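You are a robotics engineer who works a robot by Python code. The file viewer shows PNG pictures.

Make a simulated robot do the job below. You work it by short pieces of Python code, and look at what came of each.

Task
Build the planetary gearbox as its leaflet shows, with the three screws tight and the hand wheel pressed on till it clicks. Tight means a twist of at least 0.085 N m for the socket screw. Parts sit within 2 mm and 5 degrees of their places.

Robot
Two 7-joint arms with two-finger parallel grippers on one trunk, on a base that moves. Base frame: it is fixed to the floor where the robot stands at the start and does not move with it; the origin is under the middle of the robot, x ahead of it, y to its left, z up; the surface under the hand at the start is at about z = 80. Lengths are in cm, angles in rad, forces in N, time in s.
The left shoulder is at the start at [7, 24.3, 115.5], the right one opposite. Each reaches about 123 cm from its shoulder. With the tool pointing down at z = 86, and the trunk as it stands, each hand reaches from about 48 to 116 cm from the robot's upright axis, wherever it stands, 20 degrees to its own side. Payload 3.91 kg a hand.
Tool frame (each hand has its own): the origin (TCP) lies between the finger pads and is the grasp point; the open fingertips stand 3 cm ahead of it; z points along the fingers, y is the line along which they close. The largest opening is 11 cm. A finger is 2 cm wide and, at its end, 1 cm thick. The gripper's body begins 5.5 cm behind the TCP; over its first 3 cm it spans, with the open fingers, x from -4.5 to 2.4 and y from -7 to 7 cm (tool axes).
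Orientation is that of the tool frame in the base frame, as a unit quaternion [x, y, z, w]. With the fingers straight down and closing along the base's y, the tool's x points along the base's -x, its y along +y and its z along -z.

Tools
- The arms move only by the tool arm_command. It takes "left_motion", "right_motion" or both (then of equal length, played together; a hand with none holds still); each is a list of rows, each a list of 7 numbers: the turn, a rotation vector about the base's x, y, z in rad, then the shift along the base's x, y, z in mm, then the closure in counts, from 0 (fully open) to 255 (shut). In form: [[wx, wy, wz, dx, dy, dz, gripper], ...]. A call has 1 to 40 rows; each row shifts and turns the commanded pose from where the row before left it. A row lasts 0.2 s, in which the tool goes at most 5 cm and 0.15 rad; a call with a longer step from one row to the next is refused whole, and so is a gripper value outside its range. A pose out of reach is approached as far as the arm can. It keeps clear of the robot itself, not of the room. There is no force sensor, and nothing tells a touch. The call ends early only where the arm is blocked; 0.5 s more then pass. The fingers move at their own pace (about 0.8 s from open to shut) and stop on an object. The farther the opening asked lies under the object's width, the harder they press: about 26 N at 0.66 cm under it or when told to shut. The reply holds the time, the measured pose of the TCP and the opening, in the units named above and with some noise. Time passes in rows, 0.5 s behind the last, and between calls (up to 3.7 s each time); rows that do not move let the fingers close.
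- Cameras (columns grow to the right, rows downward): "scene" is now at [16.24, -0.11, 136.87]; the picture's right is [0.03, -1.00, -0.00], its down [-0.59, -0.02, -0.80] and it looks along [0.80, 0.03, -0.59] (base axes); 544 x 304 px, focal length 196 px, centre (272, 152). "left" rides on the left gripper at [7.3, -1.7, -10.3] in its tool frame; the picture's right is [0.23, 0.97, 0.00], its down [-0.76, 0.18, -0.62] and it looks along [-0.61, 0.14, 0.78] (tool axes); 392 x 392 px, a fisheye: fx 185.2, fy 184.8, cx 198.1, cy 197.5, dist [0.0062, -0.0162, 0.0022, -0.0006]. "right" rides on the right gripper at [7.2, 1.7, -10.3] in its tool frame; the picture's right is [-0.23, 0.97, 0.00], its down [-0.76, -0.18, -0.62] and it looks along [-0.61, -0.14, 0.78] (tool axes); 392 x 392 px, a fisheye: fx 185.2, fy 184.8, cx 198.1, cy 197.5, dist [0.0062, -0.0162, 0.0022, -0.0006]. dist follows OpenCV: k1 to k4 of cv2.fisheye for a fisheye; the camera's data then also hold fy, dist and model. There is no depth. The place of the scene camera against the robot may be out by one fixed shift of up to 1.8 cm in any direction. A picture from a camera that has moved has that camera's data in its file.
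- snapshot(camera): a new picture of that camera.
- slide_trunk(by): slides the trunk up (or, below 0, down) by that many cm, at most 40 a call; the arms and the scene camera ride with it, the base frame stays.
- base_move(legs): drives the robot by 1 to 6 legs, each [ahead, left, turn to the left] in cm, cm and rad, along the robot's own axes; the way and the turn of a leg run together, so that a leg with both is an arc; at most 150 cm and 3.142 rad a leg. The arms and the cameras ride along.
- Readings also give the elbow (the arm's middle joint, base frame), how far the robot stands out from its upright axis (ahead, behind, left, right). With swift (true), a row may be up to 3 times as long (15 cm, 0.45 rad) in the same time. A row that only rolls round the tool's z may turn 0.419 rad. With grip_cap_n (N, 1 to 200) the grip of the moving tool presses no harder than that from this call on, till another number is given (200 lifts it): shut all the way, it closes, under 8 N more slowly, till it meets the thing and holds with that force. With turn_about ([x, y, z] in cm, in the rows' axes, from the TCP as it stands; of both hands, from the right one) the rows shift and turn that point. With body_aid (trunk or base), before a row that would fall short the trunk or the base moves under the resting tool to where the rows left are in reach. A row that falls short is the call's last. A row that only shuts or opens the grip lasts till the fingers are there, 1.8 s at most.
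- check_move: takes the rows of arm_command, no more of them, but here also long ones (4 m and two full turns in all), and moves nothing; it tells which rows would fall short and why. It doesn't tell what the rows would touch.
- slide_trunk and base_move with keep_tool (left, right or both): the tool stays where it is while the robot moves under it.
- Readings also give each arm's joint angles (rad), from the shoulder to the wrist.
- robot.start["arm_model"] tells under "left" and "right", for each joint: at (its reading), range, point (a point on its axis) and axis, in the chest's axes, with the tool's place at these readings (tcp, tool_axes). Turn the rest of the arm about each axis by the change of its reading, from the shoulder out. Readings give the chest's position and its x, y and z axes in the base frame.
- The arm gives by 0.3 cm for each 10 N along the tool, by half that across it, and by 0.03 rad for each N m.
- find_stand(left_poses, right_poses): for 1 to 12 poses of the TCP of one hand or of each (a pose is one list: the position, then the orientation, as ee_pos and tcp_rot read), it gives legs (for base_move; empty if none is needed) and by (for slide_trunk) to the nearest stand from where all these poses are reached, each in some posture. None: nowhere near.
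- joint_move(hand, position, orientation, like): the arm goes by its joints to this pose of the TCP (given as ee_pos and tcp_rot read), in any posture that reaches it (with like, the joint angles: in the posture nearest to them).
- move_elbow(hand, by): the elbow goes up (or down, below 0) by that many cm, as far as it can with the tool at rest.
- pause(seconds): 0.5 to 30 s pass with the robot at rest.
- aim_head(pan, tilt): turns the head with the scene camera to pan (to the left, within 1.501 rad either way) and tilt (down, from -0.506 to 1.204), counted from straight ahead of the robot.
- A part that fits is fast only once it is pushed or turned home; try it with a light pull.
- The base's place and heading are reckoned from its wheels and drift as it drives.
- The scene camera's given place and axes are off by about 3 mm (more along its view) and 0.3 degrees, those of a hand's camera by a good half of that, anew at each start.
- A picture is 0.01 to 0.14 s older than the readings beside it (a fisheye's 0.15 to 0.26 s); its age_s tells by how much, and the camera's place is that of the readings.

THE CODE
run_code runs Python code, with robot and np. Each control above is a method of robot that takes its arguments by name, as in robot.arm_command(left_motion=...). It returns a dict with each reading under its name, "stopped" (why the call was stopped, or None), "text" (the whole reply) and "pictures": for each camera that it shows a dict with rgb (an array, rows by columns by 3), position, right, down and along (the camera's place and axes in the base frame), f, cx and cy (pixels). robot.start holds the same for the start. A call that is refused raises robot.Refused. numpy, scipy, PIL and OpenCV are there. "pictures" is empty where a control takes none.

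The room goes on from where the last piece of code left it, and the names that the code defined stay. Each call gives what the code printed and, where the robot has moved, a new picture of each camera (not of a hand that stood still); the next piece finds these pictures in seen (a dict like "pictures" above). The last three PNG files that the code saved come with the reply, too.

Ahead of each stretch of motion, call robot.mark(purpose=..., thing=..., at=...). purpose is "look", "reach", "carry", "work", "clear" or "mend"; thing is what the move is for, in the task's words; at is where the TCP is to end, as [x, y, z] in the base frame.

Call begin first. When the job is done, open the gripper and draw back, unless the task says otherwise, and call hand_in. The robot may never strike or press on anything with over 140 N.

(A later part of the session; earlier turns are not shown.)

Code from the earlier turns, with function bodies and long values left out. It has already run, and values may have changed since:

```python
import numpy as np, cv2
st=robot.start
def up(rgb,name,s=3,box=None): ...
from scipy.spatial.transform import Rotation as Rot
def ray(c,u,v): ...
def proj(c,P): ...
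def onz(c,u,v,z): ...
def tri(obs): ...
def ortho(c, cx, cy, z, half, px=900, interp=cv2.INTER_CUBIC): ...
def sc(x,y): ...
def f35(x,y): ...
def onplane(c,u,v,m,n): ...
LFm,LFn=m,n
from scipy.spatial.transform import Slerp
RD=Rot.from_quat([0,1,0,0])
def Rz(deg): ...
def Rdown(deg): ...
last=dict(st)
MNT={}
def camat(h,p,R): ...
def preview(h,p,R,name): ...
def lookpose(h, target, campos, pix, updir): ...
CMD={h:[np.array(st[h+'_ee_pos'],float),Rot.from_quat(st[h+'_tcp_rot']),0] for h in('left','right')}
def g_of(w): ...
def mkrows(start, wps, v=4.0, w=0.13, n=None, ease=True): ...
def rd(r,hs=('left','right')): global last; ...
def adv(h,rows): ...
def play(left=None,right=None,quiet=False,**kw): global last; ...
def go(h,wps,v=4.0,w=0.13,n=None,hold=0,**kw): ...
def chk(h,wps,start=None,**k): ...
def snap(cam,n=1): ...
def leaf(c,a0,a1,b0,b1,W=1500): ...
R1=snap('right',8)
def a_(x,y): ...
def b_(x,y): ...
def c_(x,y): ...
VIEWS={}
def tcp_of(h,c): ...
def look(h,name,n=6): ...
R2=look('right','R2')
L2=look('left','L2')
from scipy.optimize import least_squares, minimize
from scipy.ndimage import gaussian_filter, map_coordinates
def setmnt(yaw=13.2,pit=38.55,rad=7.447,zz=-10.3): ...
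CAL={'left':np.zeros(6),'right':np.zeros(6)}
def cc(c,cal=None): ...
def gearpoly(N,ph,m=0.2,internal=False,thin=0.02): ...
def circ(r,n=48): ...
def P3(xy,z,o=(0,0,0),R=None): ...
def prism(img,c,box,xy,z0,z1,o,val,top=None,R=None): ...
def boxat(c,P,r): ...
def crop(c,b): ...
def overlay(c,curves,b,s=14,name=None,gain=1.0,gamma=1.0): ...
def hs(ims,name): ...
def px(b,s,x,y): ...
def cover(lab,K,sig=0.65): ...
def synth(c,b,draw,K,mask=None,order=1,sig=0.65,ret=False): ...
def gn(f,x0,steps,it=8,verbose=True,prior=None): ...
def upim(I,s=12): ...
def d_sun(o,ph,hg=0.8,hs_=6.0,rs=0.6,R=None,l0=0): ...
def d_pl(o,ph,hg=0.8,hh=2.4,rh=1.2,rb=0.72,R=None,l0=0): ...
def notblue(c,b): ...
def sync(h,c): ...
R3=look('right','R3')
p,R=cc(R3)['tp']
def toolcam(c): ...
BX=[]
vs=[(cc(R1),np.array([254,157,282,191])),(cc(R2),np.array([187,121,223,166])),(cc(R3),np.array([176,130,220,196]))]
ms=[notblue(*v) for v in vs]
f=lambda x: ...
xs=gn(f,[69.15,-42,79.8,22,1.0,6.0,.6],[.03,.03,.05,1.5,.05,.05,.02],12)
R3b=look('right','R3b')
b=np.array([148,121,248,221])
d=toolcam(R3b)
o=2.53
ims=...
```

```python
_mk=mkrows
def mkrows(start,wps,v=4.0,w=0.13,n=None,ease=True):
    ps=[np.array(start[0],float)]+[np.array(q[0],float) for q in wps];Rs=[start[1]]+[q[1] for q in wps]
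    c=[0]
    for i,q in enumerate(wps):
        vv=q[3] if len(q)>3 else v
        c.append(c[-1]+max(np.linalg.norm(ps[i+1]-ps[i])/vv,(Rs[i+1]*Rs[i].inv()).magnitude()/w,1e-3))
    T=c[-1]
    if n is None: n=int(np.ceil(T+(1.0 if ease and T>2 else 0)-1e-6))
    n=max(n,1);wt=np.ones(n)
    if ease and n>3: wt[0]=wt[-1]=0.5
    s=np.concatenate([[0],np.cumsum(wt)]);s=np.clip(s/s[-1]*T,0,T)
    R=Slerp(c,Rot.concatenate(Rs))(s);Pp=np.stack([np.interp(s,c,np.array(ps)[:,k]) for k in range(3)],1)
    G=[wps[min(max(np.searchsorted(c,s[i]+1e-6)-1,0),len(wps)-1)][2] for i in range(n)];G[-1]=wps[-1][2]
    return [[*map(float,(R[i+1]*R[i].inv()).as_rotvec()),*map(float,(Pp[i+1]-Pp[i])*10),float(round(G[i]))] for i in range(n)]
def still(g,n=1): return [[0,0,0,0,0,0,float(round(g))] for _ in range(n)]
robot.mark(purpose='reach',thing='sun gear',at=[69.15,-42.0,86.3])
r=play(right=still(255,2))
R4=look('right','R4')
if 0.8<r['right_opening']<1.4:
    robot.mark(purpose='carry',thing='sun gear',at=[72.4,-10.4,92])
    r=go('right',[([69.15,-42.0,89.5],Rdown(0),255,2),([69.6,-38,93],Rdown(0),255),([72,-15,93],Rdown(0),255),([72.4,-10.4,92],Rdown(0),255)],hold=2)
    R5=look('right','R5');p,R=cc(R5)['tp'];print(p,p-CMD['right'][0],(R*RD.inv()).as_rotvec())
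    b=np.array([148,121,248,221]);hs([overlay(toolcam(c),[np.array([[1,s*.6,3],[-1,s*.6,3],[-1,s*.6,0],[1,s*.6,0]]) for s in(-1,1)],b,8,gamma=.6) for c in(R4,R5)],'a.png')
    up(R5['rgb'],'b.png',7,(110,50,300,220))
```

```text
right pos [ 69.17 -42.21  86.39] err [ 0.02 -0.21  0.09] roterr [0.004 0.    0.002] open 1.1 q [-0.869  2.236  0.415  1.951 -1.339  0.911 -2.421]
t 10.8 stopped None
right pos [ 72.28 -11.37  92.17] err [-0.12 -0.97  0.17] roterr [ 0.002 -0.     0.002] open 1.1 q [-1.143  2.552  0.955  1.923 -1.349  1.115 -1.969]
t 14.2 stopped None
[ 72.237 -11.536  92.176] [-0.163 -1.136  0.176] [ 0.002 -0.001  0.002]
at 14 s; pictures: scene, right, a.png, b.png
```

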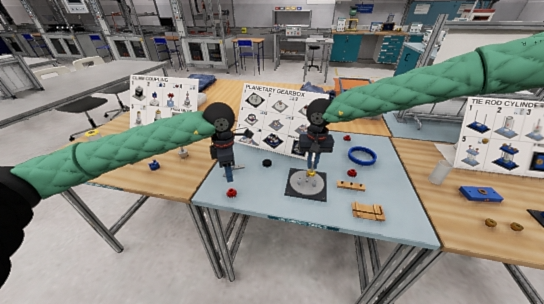

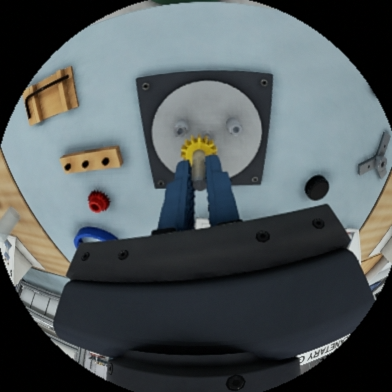

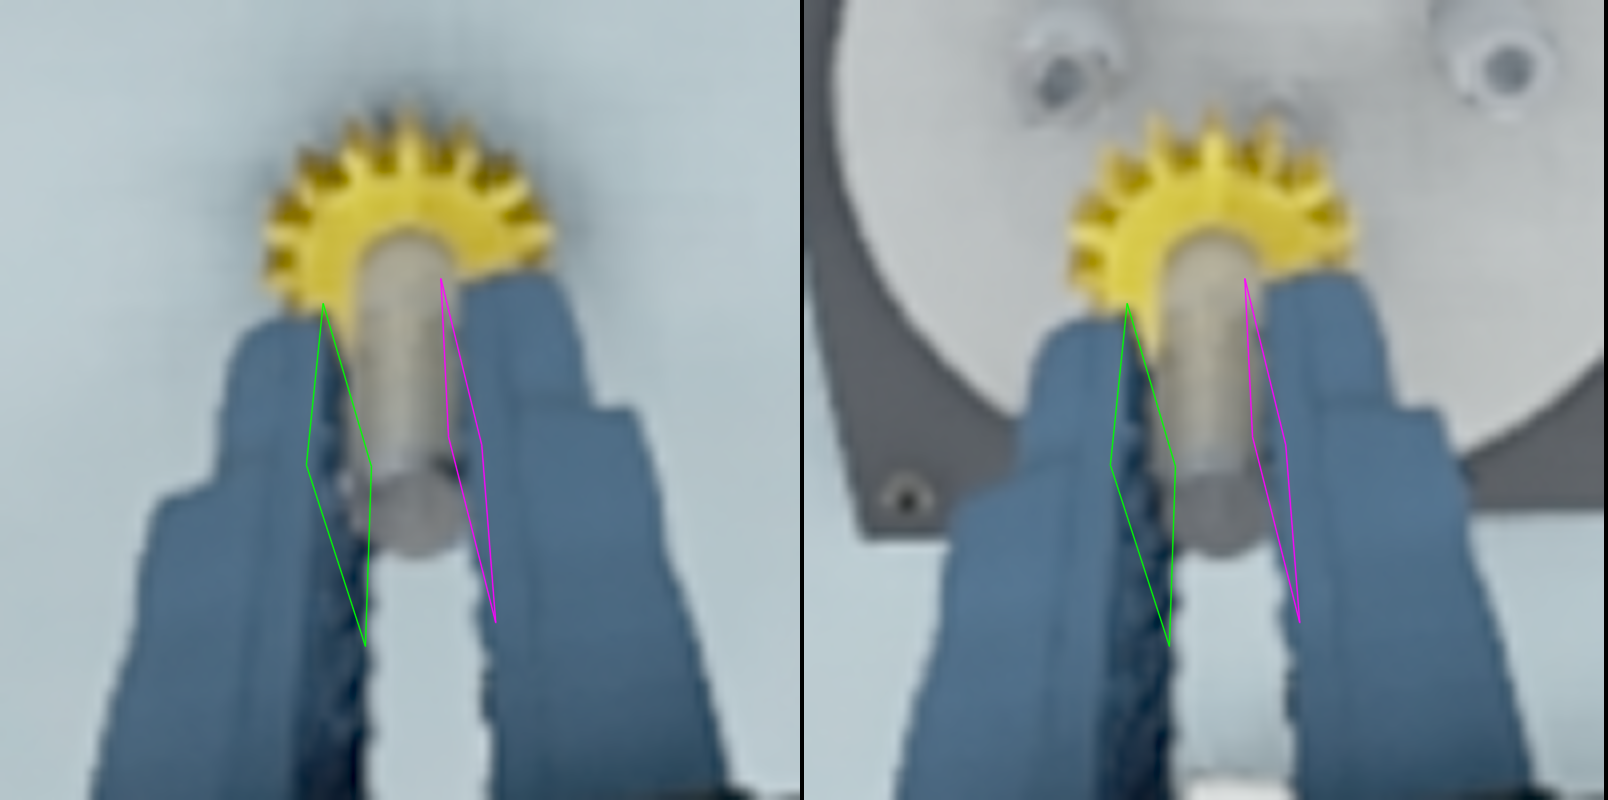

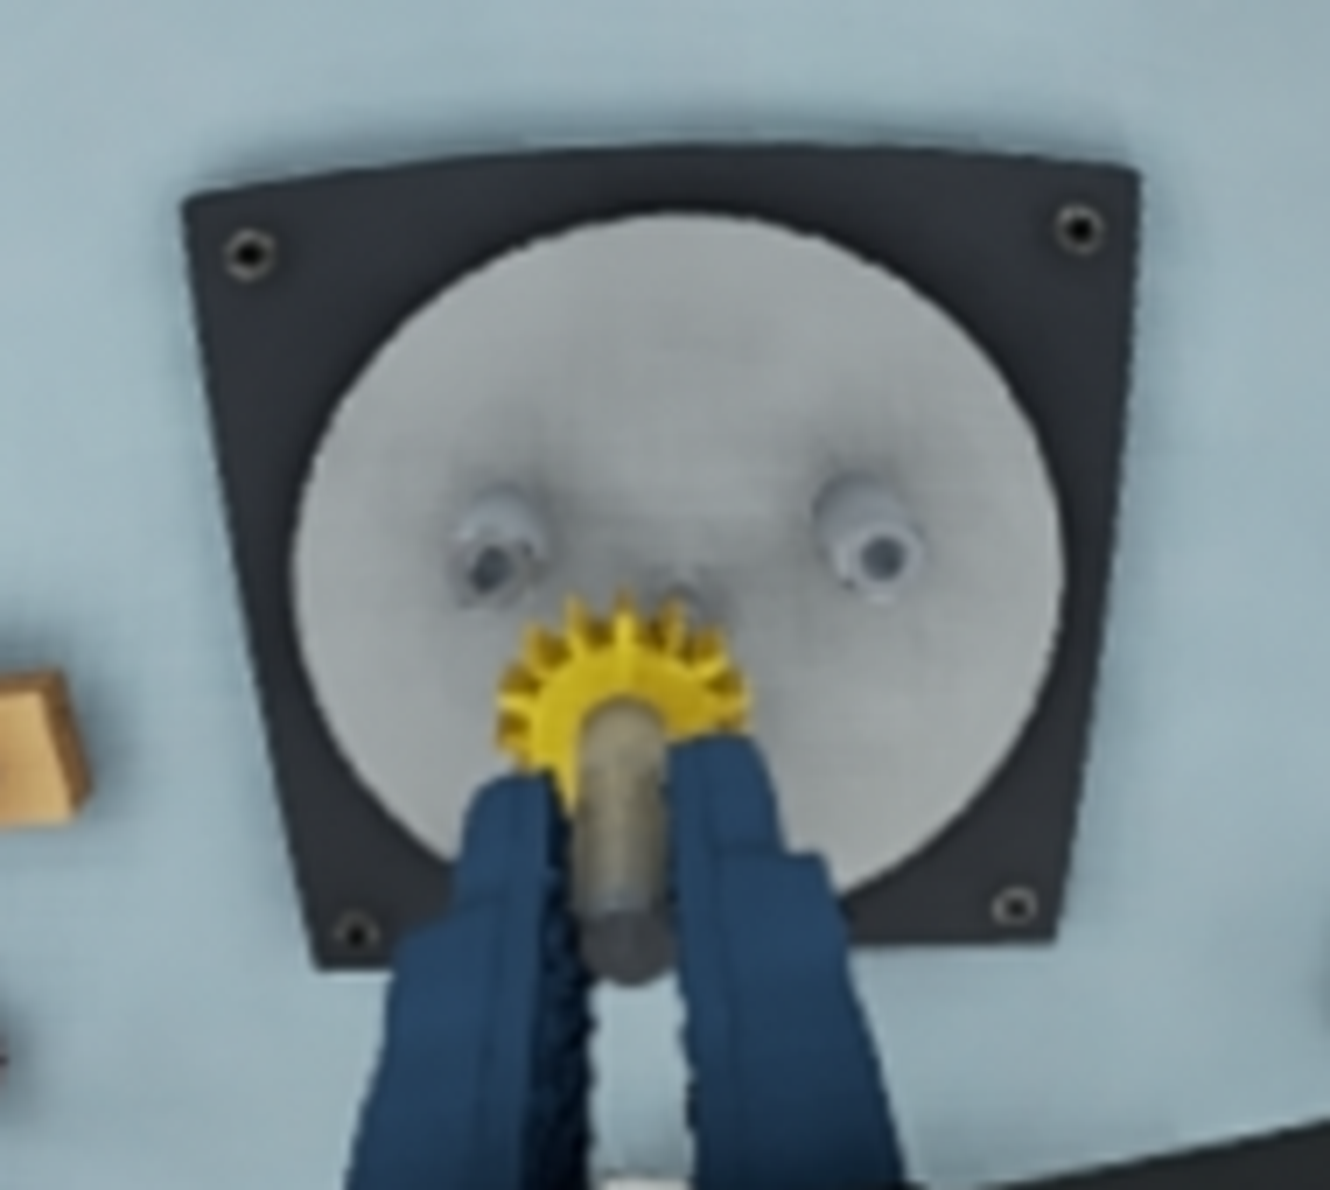

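```python
print(last['text'])
AM=st['arm_model']
def fk(h,q,chest=None):
    m=AM[h];R=np.eye(3);t=np.zeros(3);pts=[]
    for i in range(7):
        a=np.array(m['axis'][i]);a=a/np.linalg.norm(a);p=np.array(m['point'][i]);Ri=Rot.from_rotvec(a*(q[i]-m['at'][i])).as_matrix()
        pts.append(R@p+t);t=t+R@(p-Ri@p);R=R@Ri
    Pt=R@np.array(m['tcp'])+t;Rt=R@np.array(m['tool_axes']).T
    cp=np.array(last['chest position']) if chest is None else chest;Ca=np.array(last['chest axes']).T
    return cp+Ca@Pt,Rot.from_matrix(Ca@Rt),[cp+Ca@x for x in pts]
for h in('left','right'):
    p,R,pts=fk(h,last[h+'_joint angles']);print(p,(R*RD.inv()).as_rotvec(),pts[3],last[h+'_elbow'])
def ik(h,p,R,q0,elz=None,chest=None,lim=True):
    lo,hi=np.array(AM[h]['range']).T
    def f(q):
        P,Q,pts=fk(h,q,chest);return np.r_[P-p,(Q*R.inv()).as_rotvec()*30,(q-q0)*0.02,0 if elz is None else (pts[3][2]-elz)*.3]
    s=least_squares(f,np.clip(q0,lo+1e-3,hi-1e-3),bounds=(lo,hi)) if lim else least_squares(f,q0)
    return s.x,np.linalg.norm(s.fun[:6]),fk(h,s.x,chest)[2][3]
q=np.array(last['right_joint angles'])
for ez in(140,135,130,125,120,115,110,105):
    q,e,el=ik('right',[72.4,-10.4,88],Rdown(0),q,ez);print(ez,q,round(e,2),el)
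```

```text
t: 14.2
left_ee_pos: [66.2, 18.02, 93.08]
left_tcp_rot: [0.805, -0.594, 0.0, -0.003]
left_opening: 4.99
left_joint angles: [1.244, 0.845, -1.236, 2.094, -1.728, 1.754, -0.073]
left_elbow: [43.8, 62.35, 104.35]
right_ee_pos: [72.28, -11.37, 92.17]
right_tcp_rot: [-0.001, 1.0, 0.001, 0.0]
right_opening: 1.1
right_joint angles: [-1.143, 2.552, 0.955, 1.923, -1.349, 1.115, -1.969]
right_elbow: [50.21, -51.75, 133.22]
right hand out of reach, approached as far as the arm can: row 11 (row 11: joint 1, 2 at its end (1 is at the shoulder); short by 0.9 cm and 0.0 rad)
right joints allow a turn about the tool's z of: [4.887, -0.873]
trunk travel left (down, up): [-60.0, 34.0]
robot x, y, heading: [-0.34, -0.21, 0.003]
stands out: [78.4, 27.0, 71.3, 61.2]
chest position: [1.1, 0.12, 115.46]
chest axes: [[1.0, 0.0001, -0.0097], [-0.0001, 1.0, -0.0007], [0.0097, 0.0007, 1.0]]
head pan, tilt: [0.033, 0.628]
[65.504 18.399 93.55 ] [-0.005 -0.008  1.871] [ 44.057  62.834 103.981] [43.8, 62.35, 104.35]
[ 71.735 -11.062  92.865] [-0.003 -0.009  0.002] [ 50.581 -51.225 133.047] [50.21, -51.75, 133.22]
140 [-1.152  2.566  0.88   1.923 -1.367  1.008 -1.972] 1.96 [ 51.079 -50.73  132.568]
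135 [-1.152  2.566  0.879  1.923 -1.367  1.007 -1.972] 1.96 [ 51.079 -50.731 132.566]
130 [-1.152  2.566  0.879  1.923 -1.367  1.006 -1.972] 1.96 [ 51.079 -50.732 132.565]
125 [-1.152  2.566  0.878  1.923 -1.367  1.006 -1.972] 1.96 [ 51.079 -50.733 132.563]
120 [-1.152  2.566  0.878  1.923 -1.367  1.005 -1.973] 1.96 [ 51.079 -50.735 132.561]
115 [-1.152  2.566  0.877  1.923 -1.367  1.004 -1.973] 1.96 [ 51.079 -50.736 132.559]
110 [-1.152  2.566  0.877  1.923 -1.367  1.003 -1.973] 1.96 [ 51.079 -50.737 132.558]
105 [-1.152  2.566  0.876  1.923 -1.367  1.003 -1.973] 1.96 [ 51.079 -50.738 132.556]
at 14 s; pictures: none, as the robot has not moved
```

```python
p,R=cc(R5)['tp'];CMD['right'][0]=p.copy();CMD['right'][1]=R
chk('right',[([72.4,-10.4,87.4],Rdown(0),255)])
cp=np.array(last['chest position'])
tg={'centre':[72.4,-10.4,87],'pinL':[71.6,-7.2,86],'red2':[79,-30.5,84],'red3':[106.5,-36,84],'ring':[88,-38,83],'key':[59.5,-29,84],'screw':[71.5,-27,84.5]}
lo,hi=np.array(AM['right']['range']).T
def ikc(h,p,R,q0,chest=None):
    lo,hi=np.array(AM[h]['range']).T;mid=(lo+hi)/2;half=(hi-lo)/2
    def f(q):
        P,Q,pts=fk(h,q,chest);return np.r_[P-p,(Q*R.inv()).as_rotvec()*30,((q-mid)/half)[:6]**3*.05]
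    s=least_squares(f,np.clip(q0,lo+1e-3,hi-1e-3),bounds=(lo,hi));return s.x,np.linalg.norm(s.fun[:6]),fk(h,s.x,chest)[2][3]
for name,q0,dzs in(('same',np.array(last['right_joint angles']),(-10,-20)),('other',np.array([1.3,.7,1.3,1.9,-1.6,1.7,-1.8]),(0,)),('other2',np.array([1.3,.7,-1.8,1.9,-1.6,1.7,-1.8]),(0,))):
  for dz in dzs:
    for k,p in tg.items():
        q,e,el=ikc('right',p,Rdown(0),q0,cp+[0,0,dz]);print(name,dz,k,q,round(e,2),el)
```

```text
right hand would fall short: row 1 (row 1: joint 1, 2 at its end (1 is at the shoulder); short by 4.5 cm and 0.0 rad; another posture of the arm reaches the last pose; with body_aid the robot looks for a place from which the rows are in reach)
same -10 centre [-1.087  2.566  0.962  1.902 -1.269  1.144 -2.005] 0.0 [ 49.867 -50.565 125.643]
same -10 pinL [-1.152  2.566  1.043  1.921 -1.324  1.172 -1.937] 0.96 [ 51.05  -50.438 123.097]
same -10 red2 [-0.995  2.415  0.69   1.758 -1.191  1.061 -2.4  ] 0.0 [ 44.028 -57.833 126.166]
same -10 red3 [-1.152  2.566  0.72   1.179 -0.982  1.042 -2.806] 9.07 [ 51.046 -51.079 122.087]
same -10 ring [-1.077  2.453  0.676  1.472 -1.084  1.089 -2.653] 0.0 [ 46.692 -56.262 123.608]
same -10 key [-0.791  2.256  0.558  2.229 -1.383  1.018 -2.095] 0.0 [ 34.902 -64.271 128.645]
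same -10 screw [-0.934  2.38   0.685  1.955 -1.262  1.044 -2.235] 0.0 [ 41.765 -59.269 127.61 ]
same -20 centre [-0.965  2.557  0.997  1.882 -1.139  1.242 -2.062] 0.0 [ 46.889 -50.905 120.673]
same -20 pinL [-1.062  2.566  1.116  1.887 -1.208  1.298 -1.977] 0.0 [ 49.261 -50.315 117.197]
same -20 red2 [-0.889  2.393  0.742  1.749 -1.121  1.199 -2.433] 0.0 [ 41.066 -58.631 119.627]
same -20 red3 [-1.152  2.566  0.874  1.083 -1.043  1.24  -2.815] 6.87 [ 51.079 -50.742 112.55 ]
same -20 ring [-0.979  2.433  0.724  1.467 -1.056  1.225 -2.665] 0.0 [ 44.228 -56.967 117.199]
same -20 key [-0.644  2.224  0.616  2.219 -1.223  1.165 -2.171] 0.0 [ 30.437 -65.294 121.571]
same -20 screw [-0.819  2.355  0.74   1.944 -1.158  1.183 -2.284] 0.0 [ 38.33  -60.17  121.002]
other 0 centre [ 1.58   0.681 -1.764  1.885 -1.623  1.386 -1.933] 0.0 [ 51.552 -54.948 115.355]
other 0 pinL [ 1.571  0.63  -1.771  1.883 -1.634  1.376 -1.882] 0.0 [ 53.081 -52.646 114.917]
other 0 red2 [ 1.48   0.911 -1.681  1.73  -1.655  1.396 -2.312] 0.0 [ 43.106 -64.22  112.016]
other 0 red3 [ 1.466  0.437 -1.634  0.659 -1.54   1.427 -2.919] 0.0 [ 57.476 -43.303 110.064]
other 0 ring [ 1.465  0.857 -1.664  1.44  -1.615  1.386 -2.552] 0.0 [ 45.18  -62.211 111.328]
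other 0 key [ 1.388  1.126 -1.631  2.198 -1.768  1.431 -2.054] 0.0 [ 33.342 -70.992 110.689]
other 0 screw [ 1.478  0.958 -1.686  1.928 -1.689  1.406 -2.159] 0.0 [ 41.153 -65.879 112.115]
other2 0 centre [ 1.58   0.681 -1.764  1.885 -1.623  1.386 -1.933] 0.0 [ 51.551 -54.948 115.353]
other2 0 pinL [ 1.571  0.63  -1.771  1.883 -1.634  1.376 -1.882] 0.0 [ 53.081 -52.647 114.917]
other2 0 red2 [ 1.48   0.911 -1.681  1.73  -1.655  1.395 -2.312] 0.0 [ 43.106 -64.22  112.016]
other2 0 red3 [ 1.466  0.437 -1.634  0.659 -1.54   1.427 -2.919] 0.0 [ 57.476 -43.303 110.065]
other2 0 ring [ 1.465  0.857 -1.664  1.44  -1.615  1.386 -2.552] 0.0 [ 45.18  -62.211 111.329]
other2 0 key [ 1.388  1.126 -1.631  2.198 -1.768  1.431 -2.054] 0.0 [ 33.342 -70.992 110.688]
other2 0 screw [ 1.478  0.958 -1.686  1.928 -1.689  1.406 -2.159] 0.0 [ 41.153 -65.879 112.116]
at 14 s; pictures: scene
```

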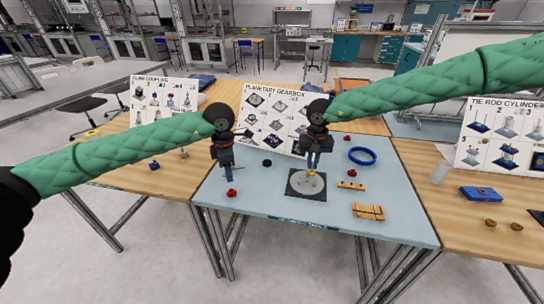

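```python
qn=np.array(last['right_joint angles'])
def sim(q0,q1):
    out=[]
    for s in np.linspace(0,1,11):
        P,Q,pts=fk('right',q0+(q1-q0)*s);out.append(np.r_[P,np.degrees(np.arccos(-Q.apply([0,0,1])[2])),(P-LFm)@LFn,pts[3]])
    return np.array(out)
for ps,pe in(([71.7,-11.5,100],[72.4,-10.4,100]),([64,-28,101],[72.4,-10.4,99]),([60,-40,101],[72.4,-10.4,99]),([60,-30,101],[60,-30,101])):
    q0,e,_=ik('right',ps,Rdown(0),qn);q1,e1,_=ikc('right',pe,Rdown(0),np.array([1.58,.68,-1.76,1.885,-1.62,1.39,-1.93]))
    print(ps,q0,e,q1,e1);print(sim(q0,q1).round(1))
```

```text
[71.7, -11.5, 100] [-1.068  2.524  1.001  1.923 -1.258  1.2   -2.012] 2.5845406646652894e-06 [ 1.796  0.684 -1.784  1.9   -1.428  1.445 -1.952] 2.2681704492995413e-05
[[ 71.7 -11.5 100.    0.   22.7  48.4 -52.4 136. ]
 [ 73.8 -30.8 106.8   7.8  18.5  37.  -60.8 141.7]
 [ 70.4 -47.4 110.7   9.8  18.3  25.  -67.8 141.6]
 [ 64.9 -58.6 109.5   8.3  19.   15.3 -73.2 136.3]
 [ 61.2 -63.  104.    9.9  18.2  10.1 -76.6 127.3]
 [ 61.3 -60.5  97.3  16.6  15.8  10.3 -77.8 117.4]
 [ 64.5 -52.1  92.6  23.3  13.4  15.8 -76.9 109.3]
 [ 68.6 -40.3  91.3  26.4  12.8  25.1 -73.9 105.3]
 [ 71.4 -27.6  93.2  23.8  15.   35.7 -69.  106.7]
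 [ 72.4 -17.   96.4  14.8  18.9  45.  -62.6 113.6]
 [ 72.4 -10.4 100.    0.   22.5  50.5 -55.1 124.7]]
[64, -28, 101] [-0.943  2.168  0.904  2.128 -1.342  1.287 -2.135] 6.8100864769166666e-06 [ 1.779  0.684 -1.783  1.901 -1.443  1.44  -1.95 ] 2.2405528805847462e-05
[[ 64.  -28.  101.    0.   24.8  35.2 -66.8 133.2]
 [ 63.4 -40.2 103.5   2.7  22.8  25.4 -71.4 133.9]
 [ 61.  -49.3 103.3   4.3  22.1  17.2 -75.  130.4]
 [ 59.  -54.  100.5   9.   21.1  12.  -77.1 123.8]
 [ 58.9 -53.9  96.2  15.7  19.3  10.9 -77.8 115.9]
 [ 61.  -49.2  92.4  22.2  17.1  14.1 -77.1 108.6]
 [ 64.4 -41.2  90.5  26.6  15.7  20.8 -74.9 103.8]
 [ 67.7 -31.5  90.9  27.2  16.   29.6 -71.4 102.7]
 [ 70.  -21.9  93.   23.   17.8  38.8 -66.8 106. ]
 [ 71.2 -14.5  95.8  13.7  20.3  46.3 -61.3 113.4]
 [ 72.4 -10.4  99.    0.   22.   50.6 -55.1 124. ]]
[60, -40, 101] [-0.909  1.884  0.909  2.167 -1.424  1.441 -2.307] 1.2656955346461225e-05 [ 1.779  0.684 -1.783  1.901 -1.443  1.44  -1.95 ] 2.2405528805847462e-05
[[ 60.  -40.  101.    0.   24.6  24.  -74.3 125.9]
 [ 58.5 -47.3 100.9   2.3  23.7  17.1 -76.4 124.1]
 [ 57.  -51.6  98.9   7.   22.7  12.4 -77.6 119.5]
 [ 56.8 -52.3  95.6  13.3  21.1  10.7 -77.8 113.3]
 [ 58.4 -49.4  92.3  19.9  19.1  12.4 -77.  107. ]
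 [ 61.4 -43.3  90.1  25.3  17.4  17.3 -75.2 102. ]
 [ 64.8 -35.2  89.8  28.1  16.8  24.6 -72.5  99.6]
 [ 67.6 -26.5  91.1  27.2  17.6  33.  -69.  100.7]
 [ 69.5 -18.5  93.4  22.1  19.4  41.1 -64.8 105.4]
 [ 70.8 -12.8  96.   12.8  21.2  47.3 -60.1 113.5]
 [ 72.4 -10.4  99.    0.   22.   50.6 -55.1 124. ]]
[60, -30, 101] [-0.912  2.08   0.893  2.213 -1.372  1.322 -2.121] 8.777655781625889e-06 [ 1.768  1.152 -1.701  2.213 -1.477  1.559 -2.086] 4.843536583804003e-05
[[ 60.  -30.  101.    0.   27.5  31.5 -69.5 131.6]
 [ 58.8 -38.4 103.    2.9  27.   24.  -72.3 133.1]
 [ 56.7 -44.8 103.8   3.1  27.2  17.3 -74.5 131.7]
 [ 54.7 -48.8 103.    2.6  27.4  12.3 -76.2 128.1]
 [ 53.4 -50.1 101.2   5.1  27.2   9.8 -77.4 123.2]
 [ 53.4 -48.8  99.1   8.9  26.6   9.9 -77.8 118.1]
 [ 54.5 -45.6  97.6  11.9  26.   12.6 -77.7 114. ]
 [ 56.1 -41.2  97.   13.1  25.7  17.1 -76.9 111.7]
 [ 57.7 -36.5  97.6  11.7  25.9  22.6 -75.6 111.9]
 [ 59.  -32.5  98.9   7.3  26.7  28.  -73.8 114.8]
 [ 60.  -30.  101.    0.   27.5  32.2 -71.6 120.3]]
at 14 s; pictures: none, as the robot has not moved
```

```python
def dev(q0,q1):
    A=sim(q0,q1)[:,:3];a,b=A[0],A[-1];d=b-a;t=np.clip((A-a)@d/max(d@d,1e-6),0,1)
    return np.linalg.norm(A-(a+t[:,None]*d),axis=1).max(),min(a[2],b[2])-A[:,2].min(),np.linalg.norm(np.diff(A,axis=0),axis=1).sum(),sim(q0,q1)[:,3].max()
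for ps in([60,-30,99],[58,-36,99],[56,-42,99],[52,-36,99],[50,-30,99],[48,-36,99]):
    q0,e,_=ik('right',ps,Rdown(0),qn)
    for pe in([60,-30,99],[56,-26,99],[64,-22,99]):
        q1,e1,_=ik('right',pe,Rdown(0),np.array([1.7,.9,-1.7,2.1,-1.5,1.5,-2.05]),elz=122)
        dv=dev(q0,q1);print(ps,pe,np.round(dv,1),'total',round(dv[2]+np.linalg.norm(np.array(ps)-[72,-11,92])+np.linalg.norm(np.array(pe)-[72,-11,92])),q0[:3],q1[:3])
```

```text
[60, -30, 99] [60, -30, 99] [21.2  4.2 46.9 14.3] total 94 [-0.933  2.084  0.873] [ 1.855  1.143 -1.846]
[60, -30, 99] [56, -26, 99] [19.7  3.8 46.3 15.1] total 93 [-0.933  2.084  0.873] [ 1.836  1.113 -1.814]
[60, -30, 99] [64, -22, 99] [20.4  5.5 54.8 18.8] total 94 [-0.933  2.084  0.873] [ 1.778  0.963 -1.765]
[58, -36, 99] [60, -30, 99] [13.3  4.4 37.  14.2] total 90 [-0.92   1.929  0.88 ] [ 1.855  1.143 -1.846]
[58, -36, 99] [56, -26, 99] [12.3  4.1 37.  15. ] total 90 [-0.92   1.929  0.88 ] [ 1.836  1.113 -1.814]
[58, -36, 99] [64, -22, 99] [13.3  6.  45.9 18.8] total 91 [-0.92   1.929  0.88 ] [ 1.778  0.963 -1.765]
[56, -42, 99] [60, -30, 99] [ 7.   4.8 30.  14.2] total 89 [-0.944  1.771  0.939] [ 1.855  1.143 -1.846]
[56, -42, 99] [56, -26, 99] [ 6.5  4.4 30.8 15.1] total 89 [-0.944  1.771  0.939] [ 1.836  1.113 -1.814]
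[56, -42, 99] [64, -22, 99] [ 7.5  6.3 40.2 19.4] total 91 [-0.944  1.771  0.939] [ 1.778  0.963 -1.765]
[52, -36, 99] [60, -30, 99] [ 8.8  4.2 29.6 14.1] total 86 [-0.924  1.822  0.922] [ 1.855  1.143 -1.846]
[52, -36, 99] [56, -26, 99] [ 7.9  3.8 29.2 14.9] total 85 [-0.924  1.822  0.922] [ 1.836  1.113 -1.814]
[52, -36, 99] [64, -22, 99] [ 9.1  5.6 38.9 19.2] total 87 [-0.924  1.822  0.922] [ 1.778  0.963 -1.765]
[50, -30, 99] [60, -30, 99] [13.6  3.7 34.  14.2] total 87 [-0.901  1.945  0.889] [ 1.855  1.143 -1.846]
[50, -30, 99] [56, -26, 99] [11.9  3.3 32.6 14.9] total 86 [-0.901  1.945  0.889] [ 1.836  1.113 -1.814]
[50, -30, 99] [64, -22, 99] [13.2  4.9 42.1 18.8] total 87 [-0.901  1.945  0.889] [ 1.778  0.963 -1.765]
[48, -36, 99] [60, -30, 99] [ 6.5  4.  26.6 14.4] total 86 [-0.942  1.749  0.963] [ 1.855  1.143 -1.846]
[48, -36, 99] [56, -26, 99] [ 5.4  3.6 25.7 15.2] total 84 [-0.942  1.749  0.963] [ 1.836  1.113 -1.814]
[48, -36, 99] [64, -22, 99] [ 7.1  5.3 36.  19.5] total 87 [-0.942  1.749  0.963] [ 1.778  0.963 -1.765]
at 14 s; pictures: none, as the robot has not moved
```

```python
robot.mark(purpose='carry',thing='sun gear',at=[72.4,-10.4,92])
r=go('right',[([70,-15,96],Rdown(0),255),([55,-37,99],Rdown(0),255)],hold=1)
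R6=look('right','R6')
q1,e1,el=ik('right',[60,-29,99],Rdown(0),np.array([1.7,.9,-1.7,2.1,-1.5,1.5,-2.05]),elz=120);print(q1,dev(np.array(r['right_joint angles']),q1))
r=robot.joint_move(hand='right',position=[60,-29,99],orientation=[0,1,0,0],like=[float(x) for x in q1])
CMD['right'][0]=np.array([60,-29,99.]);CMD['right'][1]=Rdown(0);rd(r,['right']);print(r['text'])
R7=look('right','R7');sync('right',R7)
if r['right_joint angles'][0]>0.5 and r['right_opening']>0.9:
    r=go('right',[([71.5,-12,94],Rdown(0),255),([72.4,-10.4,91],Rdown(0),255,2.5)],hold=2)
    R8=look('right','R8');p,R=cc(R8)['tp'];print(p,p-CMD['right'][0],(R*RD.inv()).as_rotvec())
    up(R8['rgb'],'b.png',7,(110,50,300,220))
up(R7['rgb'],'a.png',3.5)
```

```text
right pos [ 55.12 -36.9   98.97] err [ 0.12  0.1  -0.03] roterr [ 0.002 -0.     0.002] open 1.1 q [-0.661  1.948  0.604  2.311 -1.415  1.3   -2.199]
t 17.4 stopped None
[ 1.752  1.129 -1.73   2.217 -1.506  1.526 -2.061] (np.float64(10.743664674058394), np.float64(4.015932537630803), np.float64(33.610757681105), np.float64(14.005515392134521))
Traceback (most recent call last):
  File "code23", line 6, in <module>
    r=robot.joint_move(hand='right',position=[60,-29,99],orientation=[0,1,0,0],like=[float(x) for x in q1])
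Refused: it found no way there; nothing moved
at 17 s; pictures: scene, right
```

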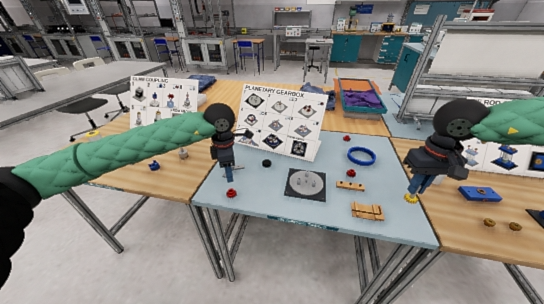

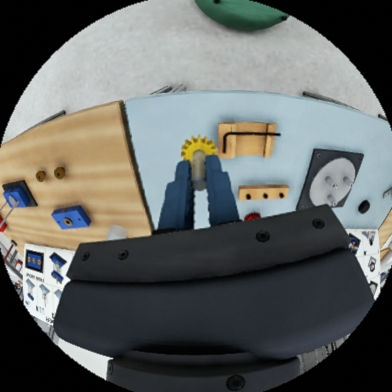

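```python
q0=np.array(last['right_joint angles']);done=False
cands=[]
for pe in([58,-33,97],[55,-37,99],[55,-37,96],[52,-38,97],[60,-29,96]):
    for ez in(126,122,118):
        q1,e1,el=ik('right',pe,Rdown(0),np.array([1.7,1.2,-1.7,2.2,-1.5,1.5,-2.1]),elz=ez)
        dv=dev(q0,q1);cands.append((pe,q1,dv));print(pe,ez,q1,np.round(dv,1),sim(q0,q1)[:,2].min().round(1))
```

```text
[58, -33, 97] 126 [ 2.094  1.17  -2.167  2.25  -1.482  1.363 -2.13 ] [11.   3.6 32.  16.5] 93.4
[58, -33, 97] 122 [ 1.909  1.206 -1.95   2.25  -1.516  1.446 -2.124] [11.2  3.1 30.8 13.4] 93.9
[58, -33, 97] 118 [ 1.693  1.226 -1.704  2.25  -1.549  1.529 -2.121] [11.5  2.6 30.3 10.8] 94.4
[55, -37, 99] 126 [ 2.27   1.268 -2.301  2.294 -1.459  1.402 -2.198] [11.2  3.8 29.  14.3] 95.2
[55, -37, 99] 122 [ 2.037  1.312 -2.034  2.294 -1.491  1.485 -2.19 ] [11.7  3.1 27.3 11. ] 95.9
[55, -37, 99] 118 [ 1.734  1.335 -1.698  2.294 -1.521  1.567 -2.185] [11.8  2.3 26.2  8.2] 96.7
[55, -37, 96] 126 [ 2.256  1.255 -2.358  2.295 -1.503  1.344 -2.19 ] [11.3  2.9 29.9 14.7] 93.1
[55, -37, 96] 122 [ 2.041  1.304 -2.109  2.295 -1.534  1.427 -2.185] [11.6  2.2 28.  11.4] 93.8
[55, -37, 96] 118 [ 1.753  1.332 -1.788  2.295 -1.564  1.51  -2.184] [12.   1.5 27.   8.4] 94.5
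[52, -38, 97] 126 [ 2.402  1.305 -2.48   2.352 -1.496  1.364 -2.196] [ 9.6  2.9 28.6 13.7] 94.1
[52, -38, 97] 122 [ 2.166  1.359 -2.211  2.352 -1.524  1.447 -2.191] [10.   2.2 26.5 10.4] 94.8
[52, -38, 97] 118 [ 1.805  1.393 -1.816  2.352 -1.551  1.529 -2.188] [10.2  1.3 25.1  7.1] 95.7
[60, -29, 96] 126 [ 2.003  1.08  -2.092  2.218 -1.49   1.343 -2.065] [10.6  3.6 35.2 18.7] 92.4
[60, -29, 96] 122 [ 1.846  1.113 -1.906  2.218 -1.526  1.427 -2.06 ] [10.8  3.3 34.3 15.7] 92.7
[60, -29, 96] 118 [ 1.672  1.131 -1.704  2.218 -1.56   1.51  -2.058] [11.1  2.9 34.1 13.1] 93.1
at 17 s; pictures: none, as the robot has not moved
```

```python
order=[2,1,8,5,11,14,10,7,4,0]
for i in order:
    pe,q1,dv=cands[i]
    try:
        r=robot.joint_move(hand='right',position=[float(x) for x in pe],orientation=[0,1,0,0],like=[float(x) for x in q1])
        CMD['right'][0]=np.array(pe,float);CMD['right'][1]=Rdown(0);print('ok',i);rd(r,['right']);print(r['text']);done=True;break
    except robot.Refused as e: print(i,e)
```

```text
2 it found no way there; nothing moved
1 it found no way there; nothing moved
ok 8
right pos [ 55.   -37.02  96.07] err [ 0.   -0.02  0.07] roterr [0.004 0.    0.   ] open 1.1 q [ 1.679  1.342 -1.688  2.314 -1.567  1.536 -2.171]
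t 26.9 stopped None
t: 26.9
left_ee_pos: [66.27, 17.9, 93.06]
left_tcp_rot: [0.805, -0.594, -0.001, -0.003]
left_opening: 4.99
left_joint angles: [1.244, 0.845, -1.239, 2.089, -1.728, 1.751, -0.077]
left_elbow: [43.95, 62.28, 104.42]
right_ee_pos: [55.0, -37.02, 96.07]
right_tcp_rot: [0.0, 1.0, 0.002, 0.0]
right_opening: 1.1
right_joint angles: [1.679, 1.342, -1.688, 2.314, -1.567, 1.536, -2.171]
right_elbow: [22.63, -76.18, 116.94]
trunk travel left (down, up): [-60.0, 34.0]
robot x, y, heading: [-0.34, -0.21, 0.003]
stands out: [72.4, 27.0, 71.1, 84.6]
chest position: [0.86, -0.1, 115.52]
chest axes: [[1.0, 0.0, -0.0078], [0.0, 1.0, 0.0014], [0.0078, -0.0014, 1.0]]
head pan, tilt: [0.033, 0.628]
at 27 s; pictures: scene, right
```

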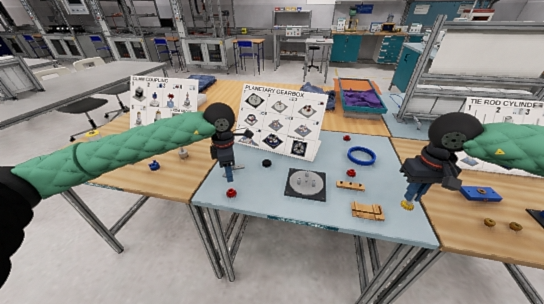

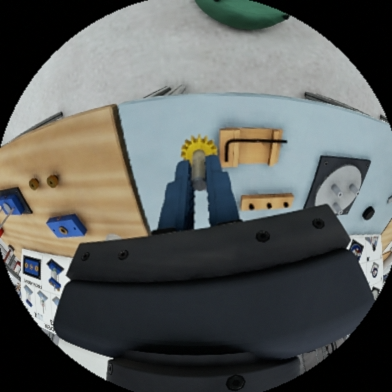

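```python
R7=look('right','R7');sync('right',R7)
robot.mark(purpose='carry',thing='sun gear',at=[72.4,-10.3,91])
r=go('right',[([71.5,-12,94],Rdown(0),255),([72.4,-10.3,91],Rdown(0),255,2.5)],hold=2)
R8=look('right','R8');p,R=cc(R8)['tp'];print(p,p-CMD['right'][0],(R*RD.inv()).as_rotvec())
up(R8['rgb'],'b.png',7,(110,50,300,220))
```

```text
sync right true [ 54.999 -37.021  96.02 ] off [-0.001 -0.021  0.02 ] [ 0.005 -0.003  0.001]
right pos [ 72.22 -10.41  90.94] err [-0.18 -0.11 -0.06] roterr [-0.004  0.004  0.   ] open 1.1 q [ 1.62   0.689 -1.712  1.918 -1.581  1.454 -1.913]
t 30.0 stopped None
[ 72.238 -10.281  90.953] [-0.162  0.019 -0.047] [-0.004  0.003  0.001]
at 30 s; pictures: scene, right, b.png
```

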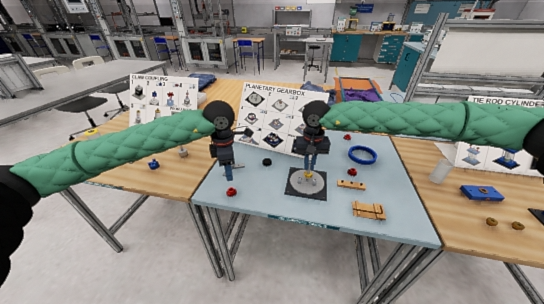

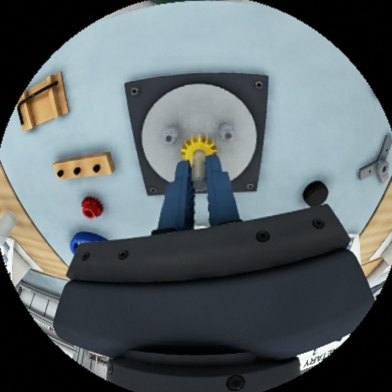

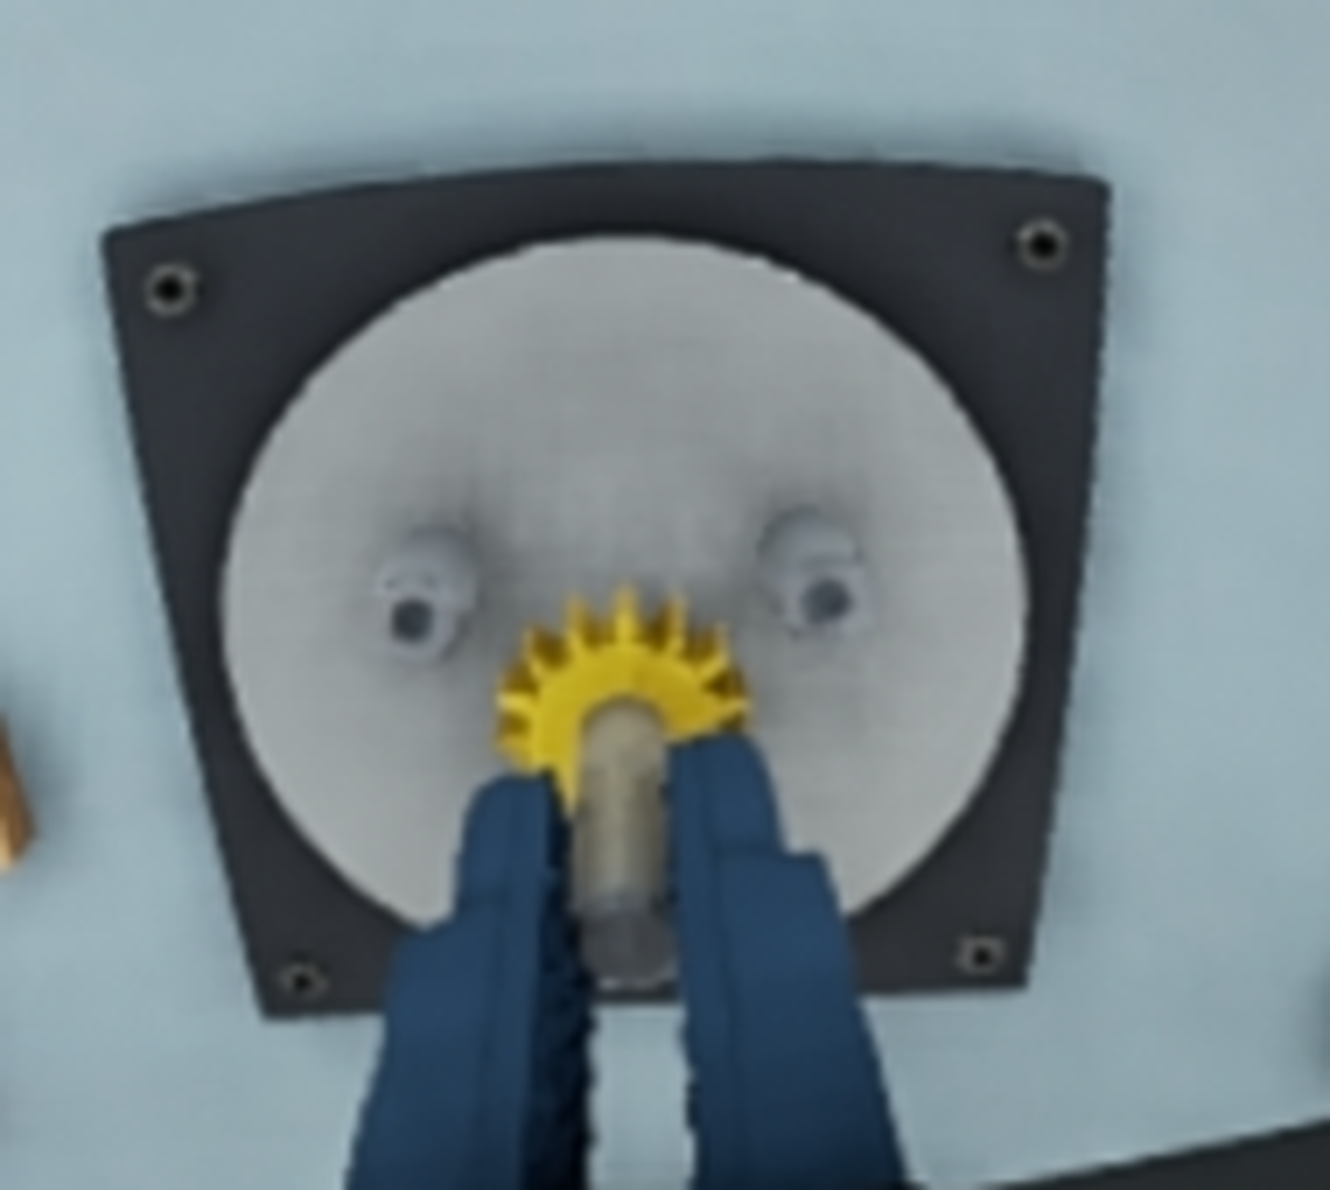

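```python
def lum(c): return np.asarray(c['rgb'],float)@np.array([.3,.55,.15])
def occl(c,extra=True):
    I=np.asarray(c['rgb'],float)
    blue=(I[...,2]>I[...,0]*1.5+6)&(I[...,2]>I[...,0]+20);sat=(I[...,0]>I[...,2]*1.6+25)
    yy,xx=np.mgrid[:392,:392];s=1 if c['hand']=='right' else -1
    body=yy>218-s*(xx-198)*0.155;out=np.hypot(xx-198,yy-197.5)>196
    return cv2.dilate((blue|sat|body|out).astype(np.uint8),np.ones((7,7),np.uint8))>0
# plate: cx cy th a z0 z1 rd z2 b z3 rp z4 thp
PL=np.array([72.4,-10.3,-10,7.7,79.8,80.5,6.6,81.0,6.6,80.8,3.3,83.8,-10.])
def rot2(d): d=np.radians(d);return np.array([[np.cos(d),-np.sin(d)],[np.sin(d),np.cos(d)]])
def plate_pts(PL,campos):
    cx,cy,th,a,z0,z1,rd_,z2,b,z3,rp,z4,thp=PL;E=[];N=[];t=np.linspace(-.9,.9,24)
    for k in range(4):
        n=rot2(th+90*k)@[1,0];e=rot2(th+90*k)@[0,1];xy=np.array([cx,cy])+a*n+a*t[:,None]*e
        z=z0 if (np.array(campos[:2])-[cx,cy])@n>a else z1
        E.append(np.c_[xy,np.full(24,z)]);N.append(np.tile(np.r_[n,0],(24,1)))
    u=circ(1,90);E.append(P3(u*rd_,z2,[cx,cy,0]));N.append(-P3(u,0))
    S=[np.r_[np.array([cx,cy])+rot2(th+90*k)@[b,b],z3] for k in range(4)]+[np.r_[np.array([cx,cy])+rot2(thp+120*k)@[rp,0],z4] for k in range(3)]
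    return np.vstack(E),np.vstack(N),np.array(S)
def edges(c,E,N,rng=3.0,thr=8,oc=None,L=None):
    L=lum(c) if L is None else L;oc=occl(c) if oc is None else oc
    uv=proj(c,E);T=np.cross(N,[0,0,1.]);tt=proj(c,E+T*.02)-uv;tt/=np.linalg.norm(tt,axis=1)[:,None];n=np.c_[-tt[:,1],tt[:,0]]
    n*=np.sign(((proj(c,E+N*.02)-uv)*n).sum(1))[:,None]
    s=np.arange(-rng-1,rng+1.01,.1);pr=0
    for o in(-.7,0,.7):
        q=uv[:,None]+s[None,:,None]*n[:,None]+o*tt[:,None];pr=pr+map_coordinates(L,[q[...,1],q[...,0]],order=3,mode='nearest')/3
    g=pr[:,20:]-pr[:,:-20];ss=s[10:-10];i=g.argmax(1);ok=(i>1)&(i<len(ss)-2)&(g.max(1)>thr)
    w=np.clip(g-0.7*g.max(1)[:,None],0,None)*(np.abs(ss[None]-ss[i][:,None])<1.2);off=(w*ss).sum(1)/np.maximum(w.sum(1),1e-9)
    q=uv+off[:,None]*n;iq=np.clip(np.round(q).astype(int),0,391);ok&=~oc[iq[:,1],iq[:,0]]&(q.min(1)>3)&(q.max(1)<389)
    return q,n,ok
def blob(c,P,rad,oc=None,rng=3):
    L=lum(c);uv=proj(c,P);rp=np.linalg.norm(proj(c,P+np.array(c['right'])*rad)-uv)
    if uv.min()<10 or uv.max()>382: return None
    if (occl(c) if oc is None else oc)[int(uv[1]+.5),int(uv[0]+.5)]: return None
    D=gaussian_filter(L,max(rp*.6,.6))-gaussian_filter(L,max(rp*1.2,1.2));g=np.arange(-rng,rng+.01,.05);X,Y=np.meshgrid(uv[0]+g,uv[1]+g)
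    V=map_coordinates(D,[Y,X],order=3);i=np.unravel_index(V.argmin(),V.shape)
    if min(i)<2 or max(i)>len(g)-3: return None
    return np.array([X[i],Y[i]])
OBS={}
def observe(nm,rng=3,pins=True,disc=True):
    c=cc(VIEWS[nm]);E,N,S=plate_pts(PL,c['position']);oc=occl(c);q,n,ok=edges(c,E,N,rng,25,oc)
    if not disc: ok[96:]=False
    near=np.linalg.norm(c['position']-[72.4,-10.3,81])<38
    B=[blob(c,S[k],.25,oc,rng) if near and (k<4 or pins) else None for k in range(7)];OBS[nm]=(q,n,ok,B)
def resid(nm,PL,cal,bias,dp=None):
    c=cc(VIEWS[nm],cal)
    if dp is not None: c['position']=c['position']+dp
    E,N,S=plate_pts(PL,cc(VIEWS[nm])['position']);q,n,ok,B=OBS[nm]
    r=(((proj(c,E)-q)*n).sum(1)+bias)[ok]*.5
    return np.r_[r,np.array([proj(c,S[k])-B[k] for k in range(7) if B[k] is not None]).ravel()]
BIAS=np.zeros(2)
def bundle(names,fixcal=False):
    global PL,BIAS
    def f(x):
        cal={'left':x[13:19],'right':x[19:25]};bs={'left':x[25],'right':x[26]}
        r=[resid(nm,x[:13],cal[VIEWS[nm]['hand']],bs[VIEWS[nm]['hand']]) for nm in names]
        sg=np.array([.17,.17,.17,.003,.003,.003])
        return np.concatenate(r+[x[13:19]/sg*.25,x[19:25]/sg*.25,x[25:27]*.5,[(x[10]-3.3)*20,(x[12]-x[2])*.5]])
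    s=least_squares(f,np.r_[PL,CAL['left'],CAL['right'],BIAS],loss='soft_l1',f_scale=.25,x_scale=np.r_[np.ones(16),.02,.02,.02,1,1,1,.02,.02,.02,1,1])
    PL=s.x[:13];CAL['left']=s.x[13:19];CAL['right']=s.x[19:25];BIAS=s.x[25:27]
    print('PL',PL);print('L',CAL['left'][:3],CAL['left'][3:]*1000,'R',CAL['right'][:3],CAL['right'][3:]*1000,BIAS)
    print({nm:(int(OBS[nm][2].sum()),sum(b is not None for b in OBS[nm][3]),round(float(np.sqrt(np.mean(resid(nm,PL,CAL[VIEWS[nm]['hand']],BIAS[int(VIEWS[nm]['hand']=='right')])**2))),2)) for nm in names})
names=['L0','R1','R2','R5','R6','R7','R8']
for rng in(5,3,2):
    for nm in names: observe(nm,rng)
    bundle(names)
def showplate(nm,name,s=8,extra=[],r=80):
    c=cc(VIEWS[nm]);E,N,S=plate_pts(PL,c['position']);b=boxat(c,[PL[0],PL[1],81],r)
    return overlay(c,[E[:96],E[96:]]+[P3(circ(.25),0,q) for q in S]+extra,b,s,name,gamma=.7)
showplate('R8','a.png');showplate('L0','b.png',10,r=60);
```

```text
PL [ 72.638 -10.309 -10.257   7.688  80.381  80.899   6.549  81.542   6.54   81.408   3.286  84.184 -10.065]
L [0.078 0.052 0.155] [ 0.041  0.085 -1.578] R [-0.09  -0.022  0.256] [-3.062 -7.54  -1.447] [0.095 0.077]
{'L0': (186, 4, 0.41), 'R1': (182, 0, 0.2), 'R2': (96, 0, 0.24), 'R5': (151, 3, 0.37), 'R6': (120, 0, 0.23), 'R7': (100, 0, 0.17), 'R8': (151, 5, 0.49)}
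PL [ 72.652 -10.315 -10.256   7.695  80.363  80.869   6.558  81.52    6.536  81.325   3.296  84.182 -10.176]
L [0.072 0.042 0.156] [-0.258 -0.074 -1.536] R [-0.087 -0.013  0.277] [-2.583 -8.139 -1.549] [0.074 0.072]
{'L0': (186, 4, 0.29), 'R1': (182, 0, 0.2), 'R2': (96, 0, 0.23), 'R5': (151, 4, 0.37), 'R6': (117, 0, 0.24), 'R7': (99, 0, 0.16), 'R8': (150, 4, 0.29)}
PL [ 72.651 -10.311 -10.262   7.694  80.362  80.855   6.561  81.508   6.512  81.104   3.297  84.177 -10.177]
L [0.075 0.039 0.151] [-0.329  0.235 -2.342] R [-0.09  -0.012  0.286] [-2.781 -7.912 -1.452] [0.087 0.093]
{'L0': (186, 4, 0.07), 'R1': (182, 0, 0.2), 'R2': (95, 0, 0.16), 'R5': (151, 4, 0.36), 'R6': (117, 0, 0.24), 'R7': (99, 0, 0.16), 'R8': (150, 4, 0.29)}
at 30 s; pictures: a.png, b.png
```

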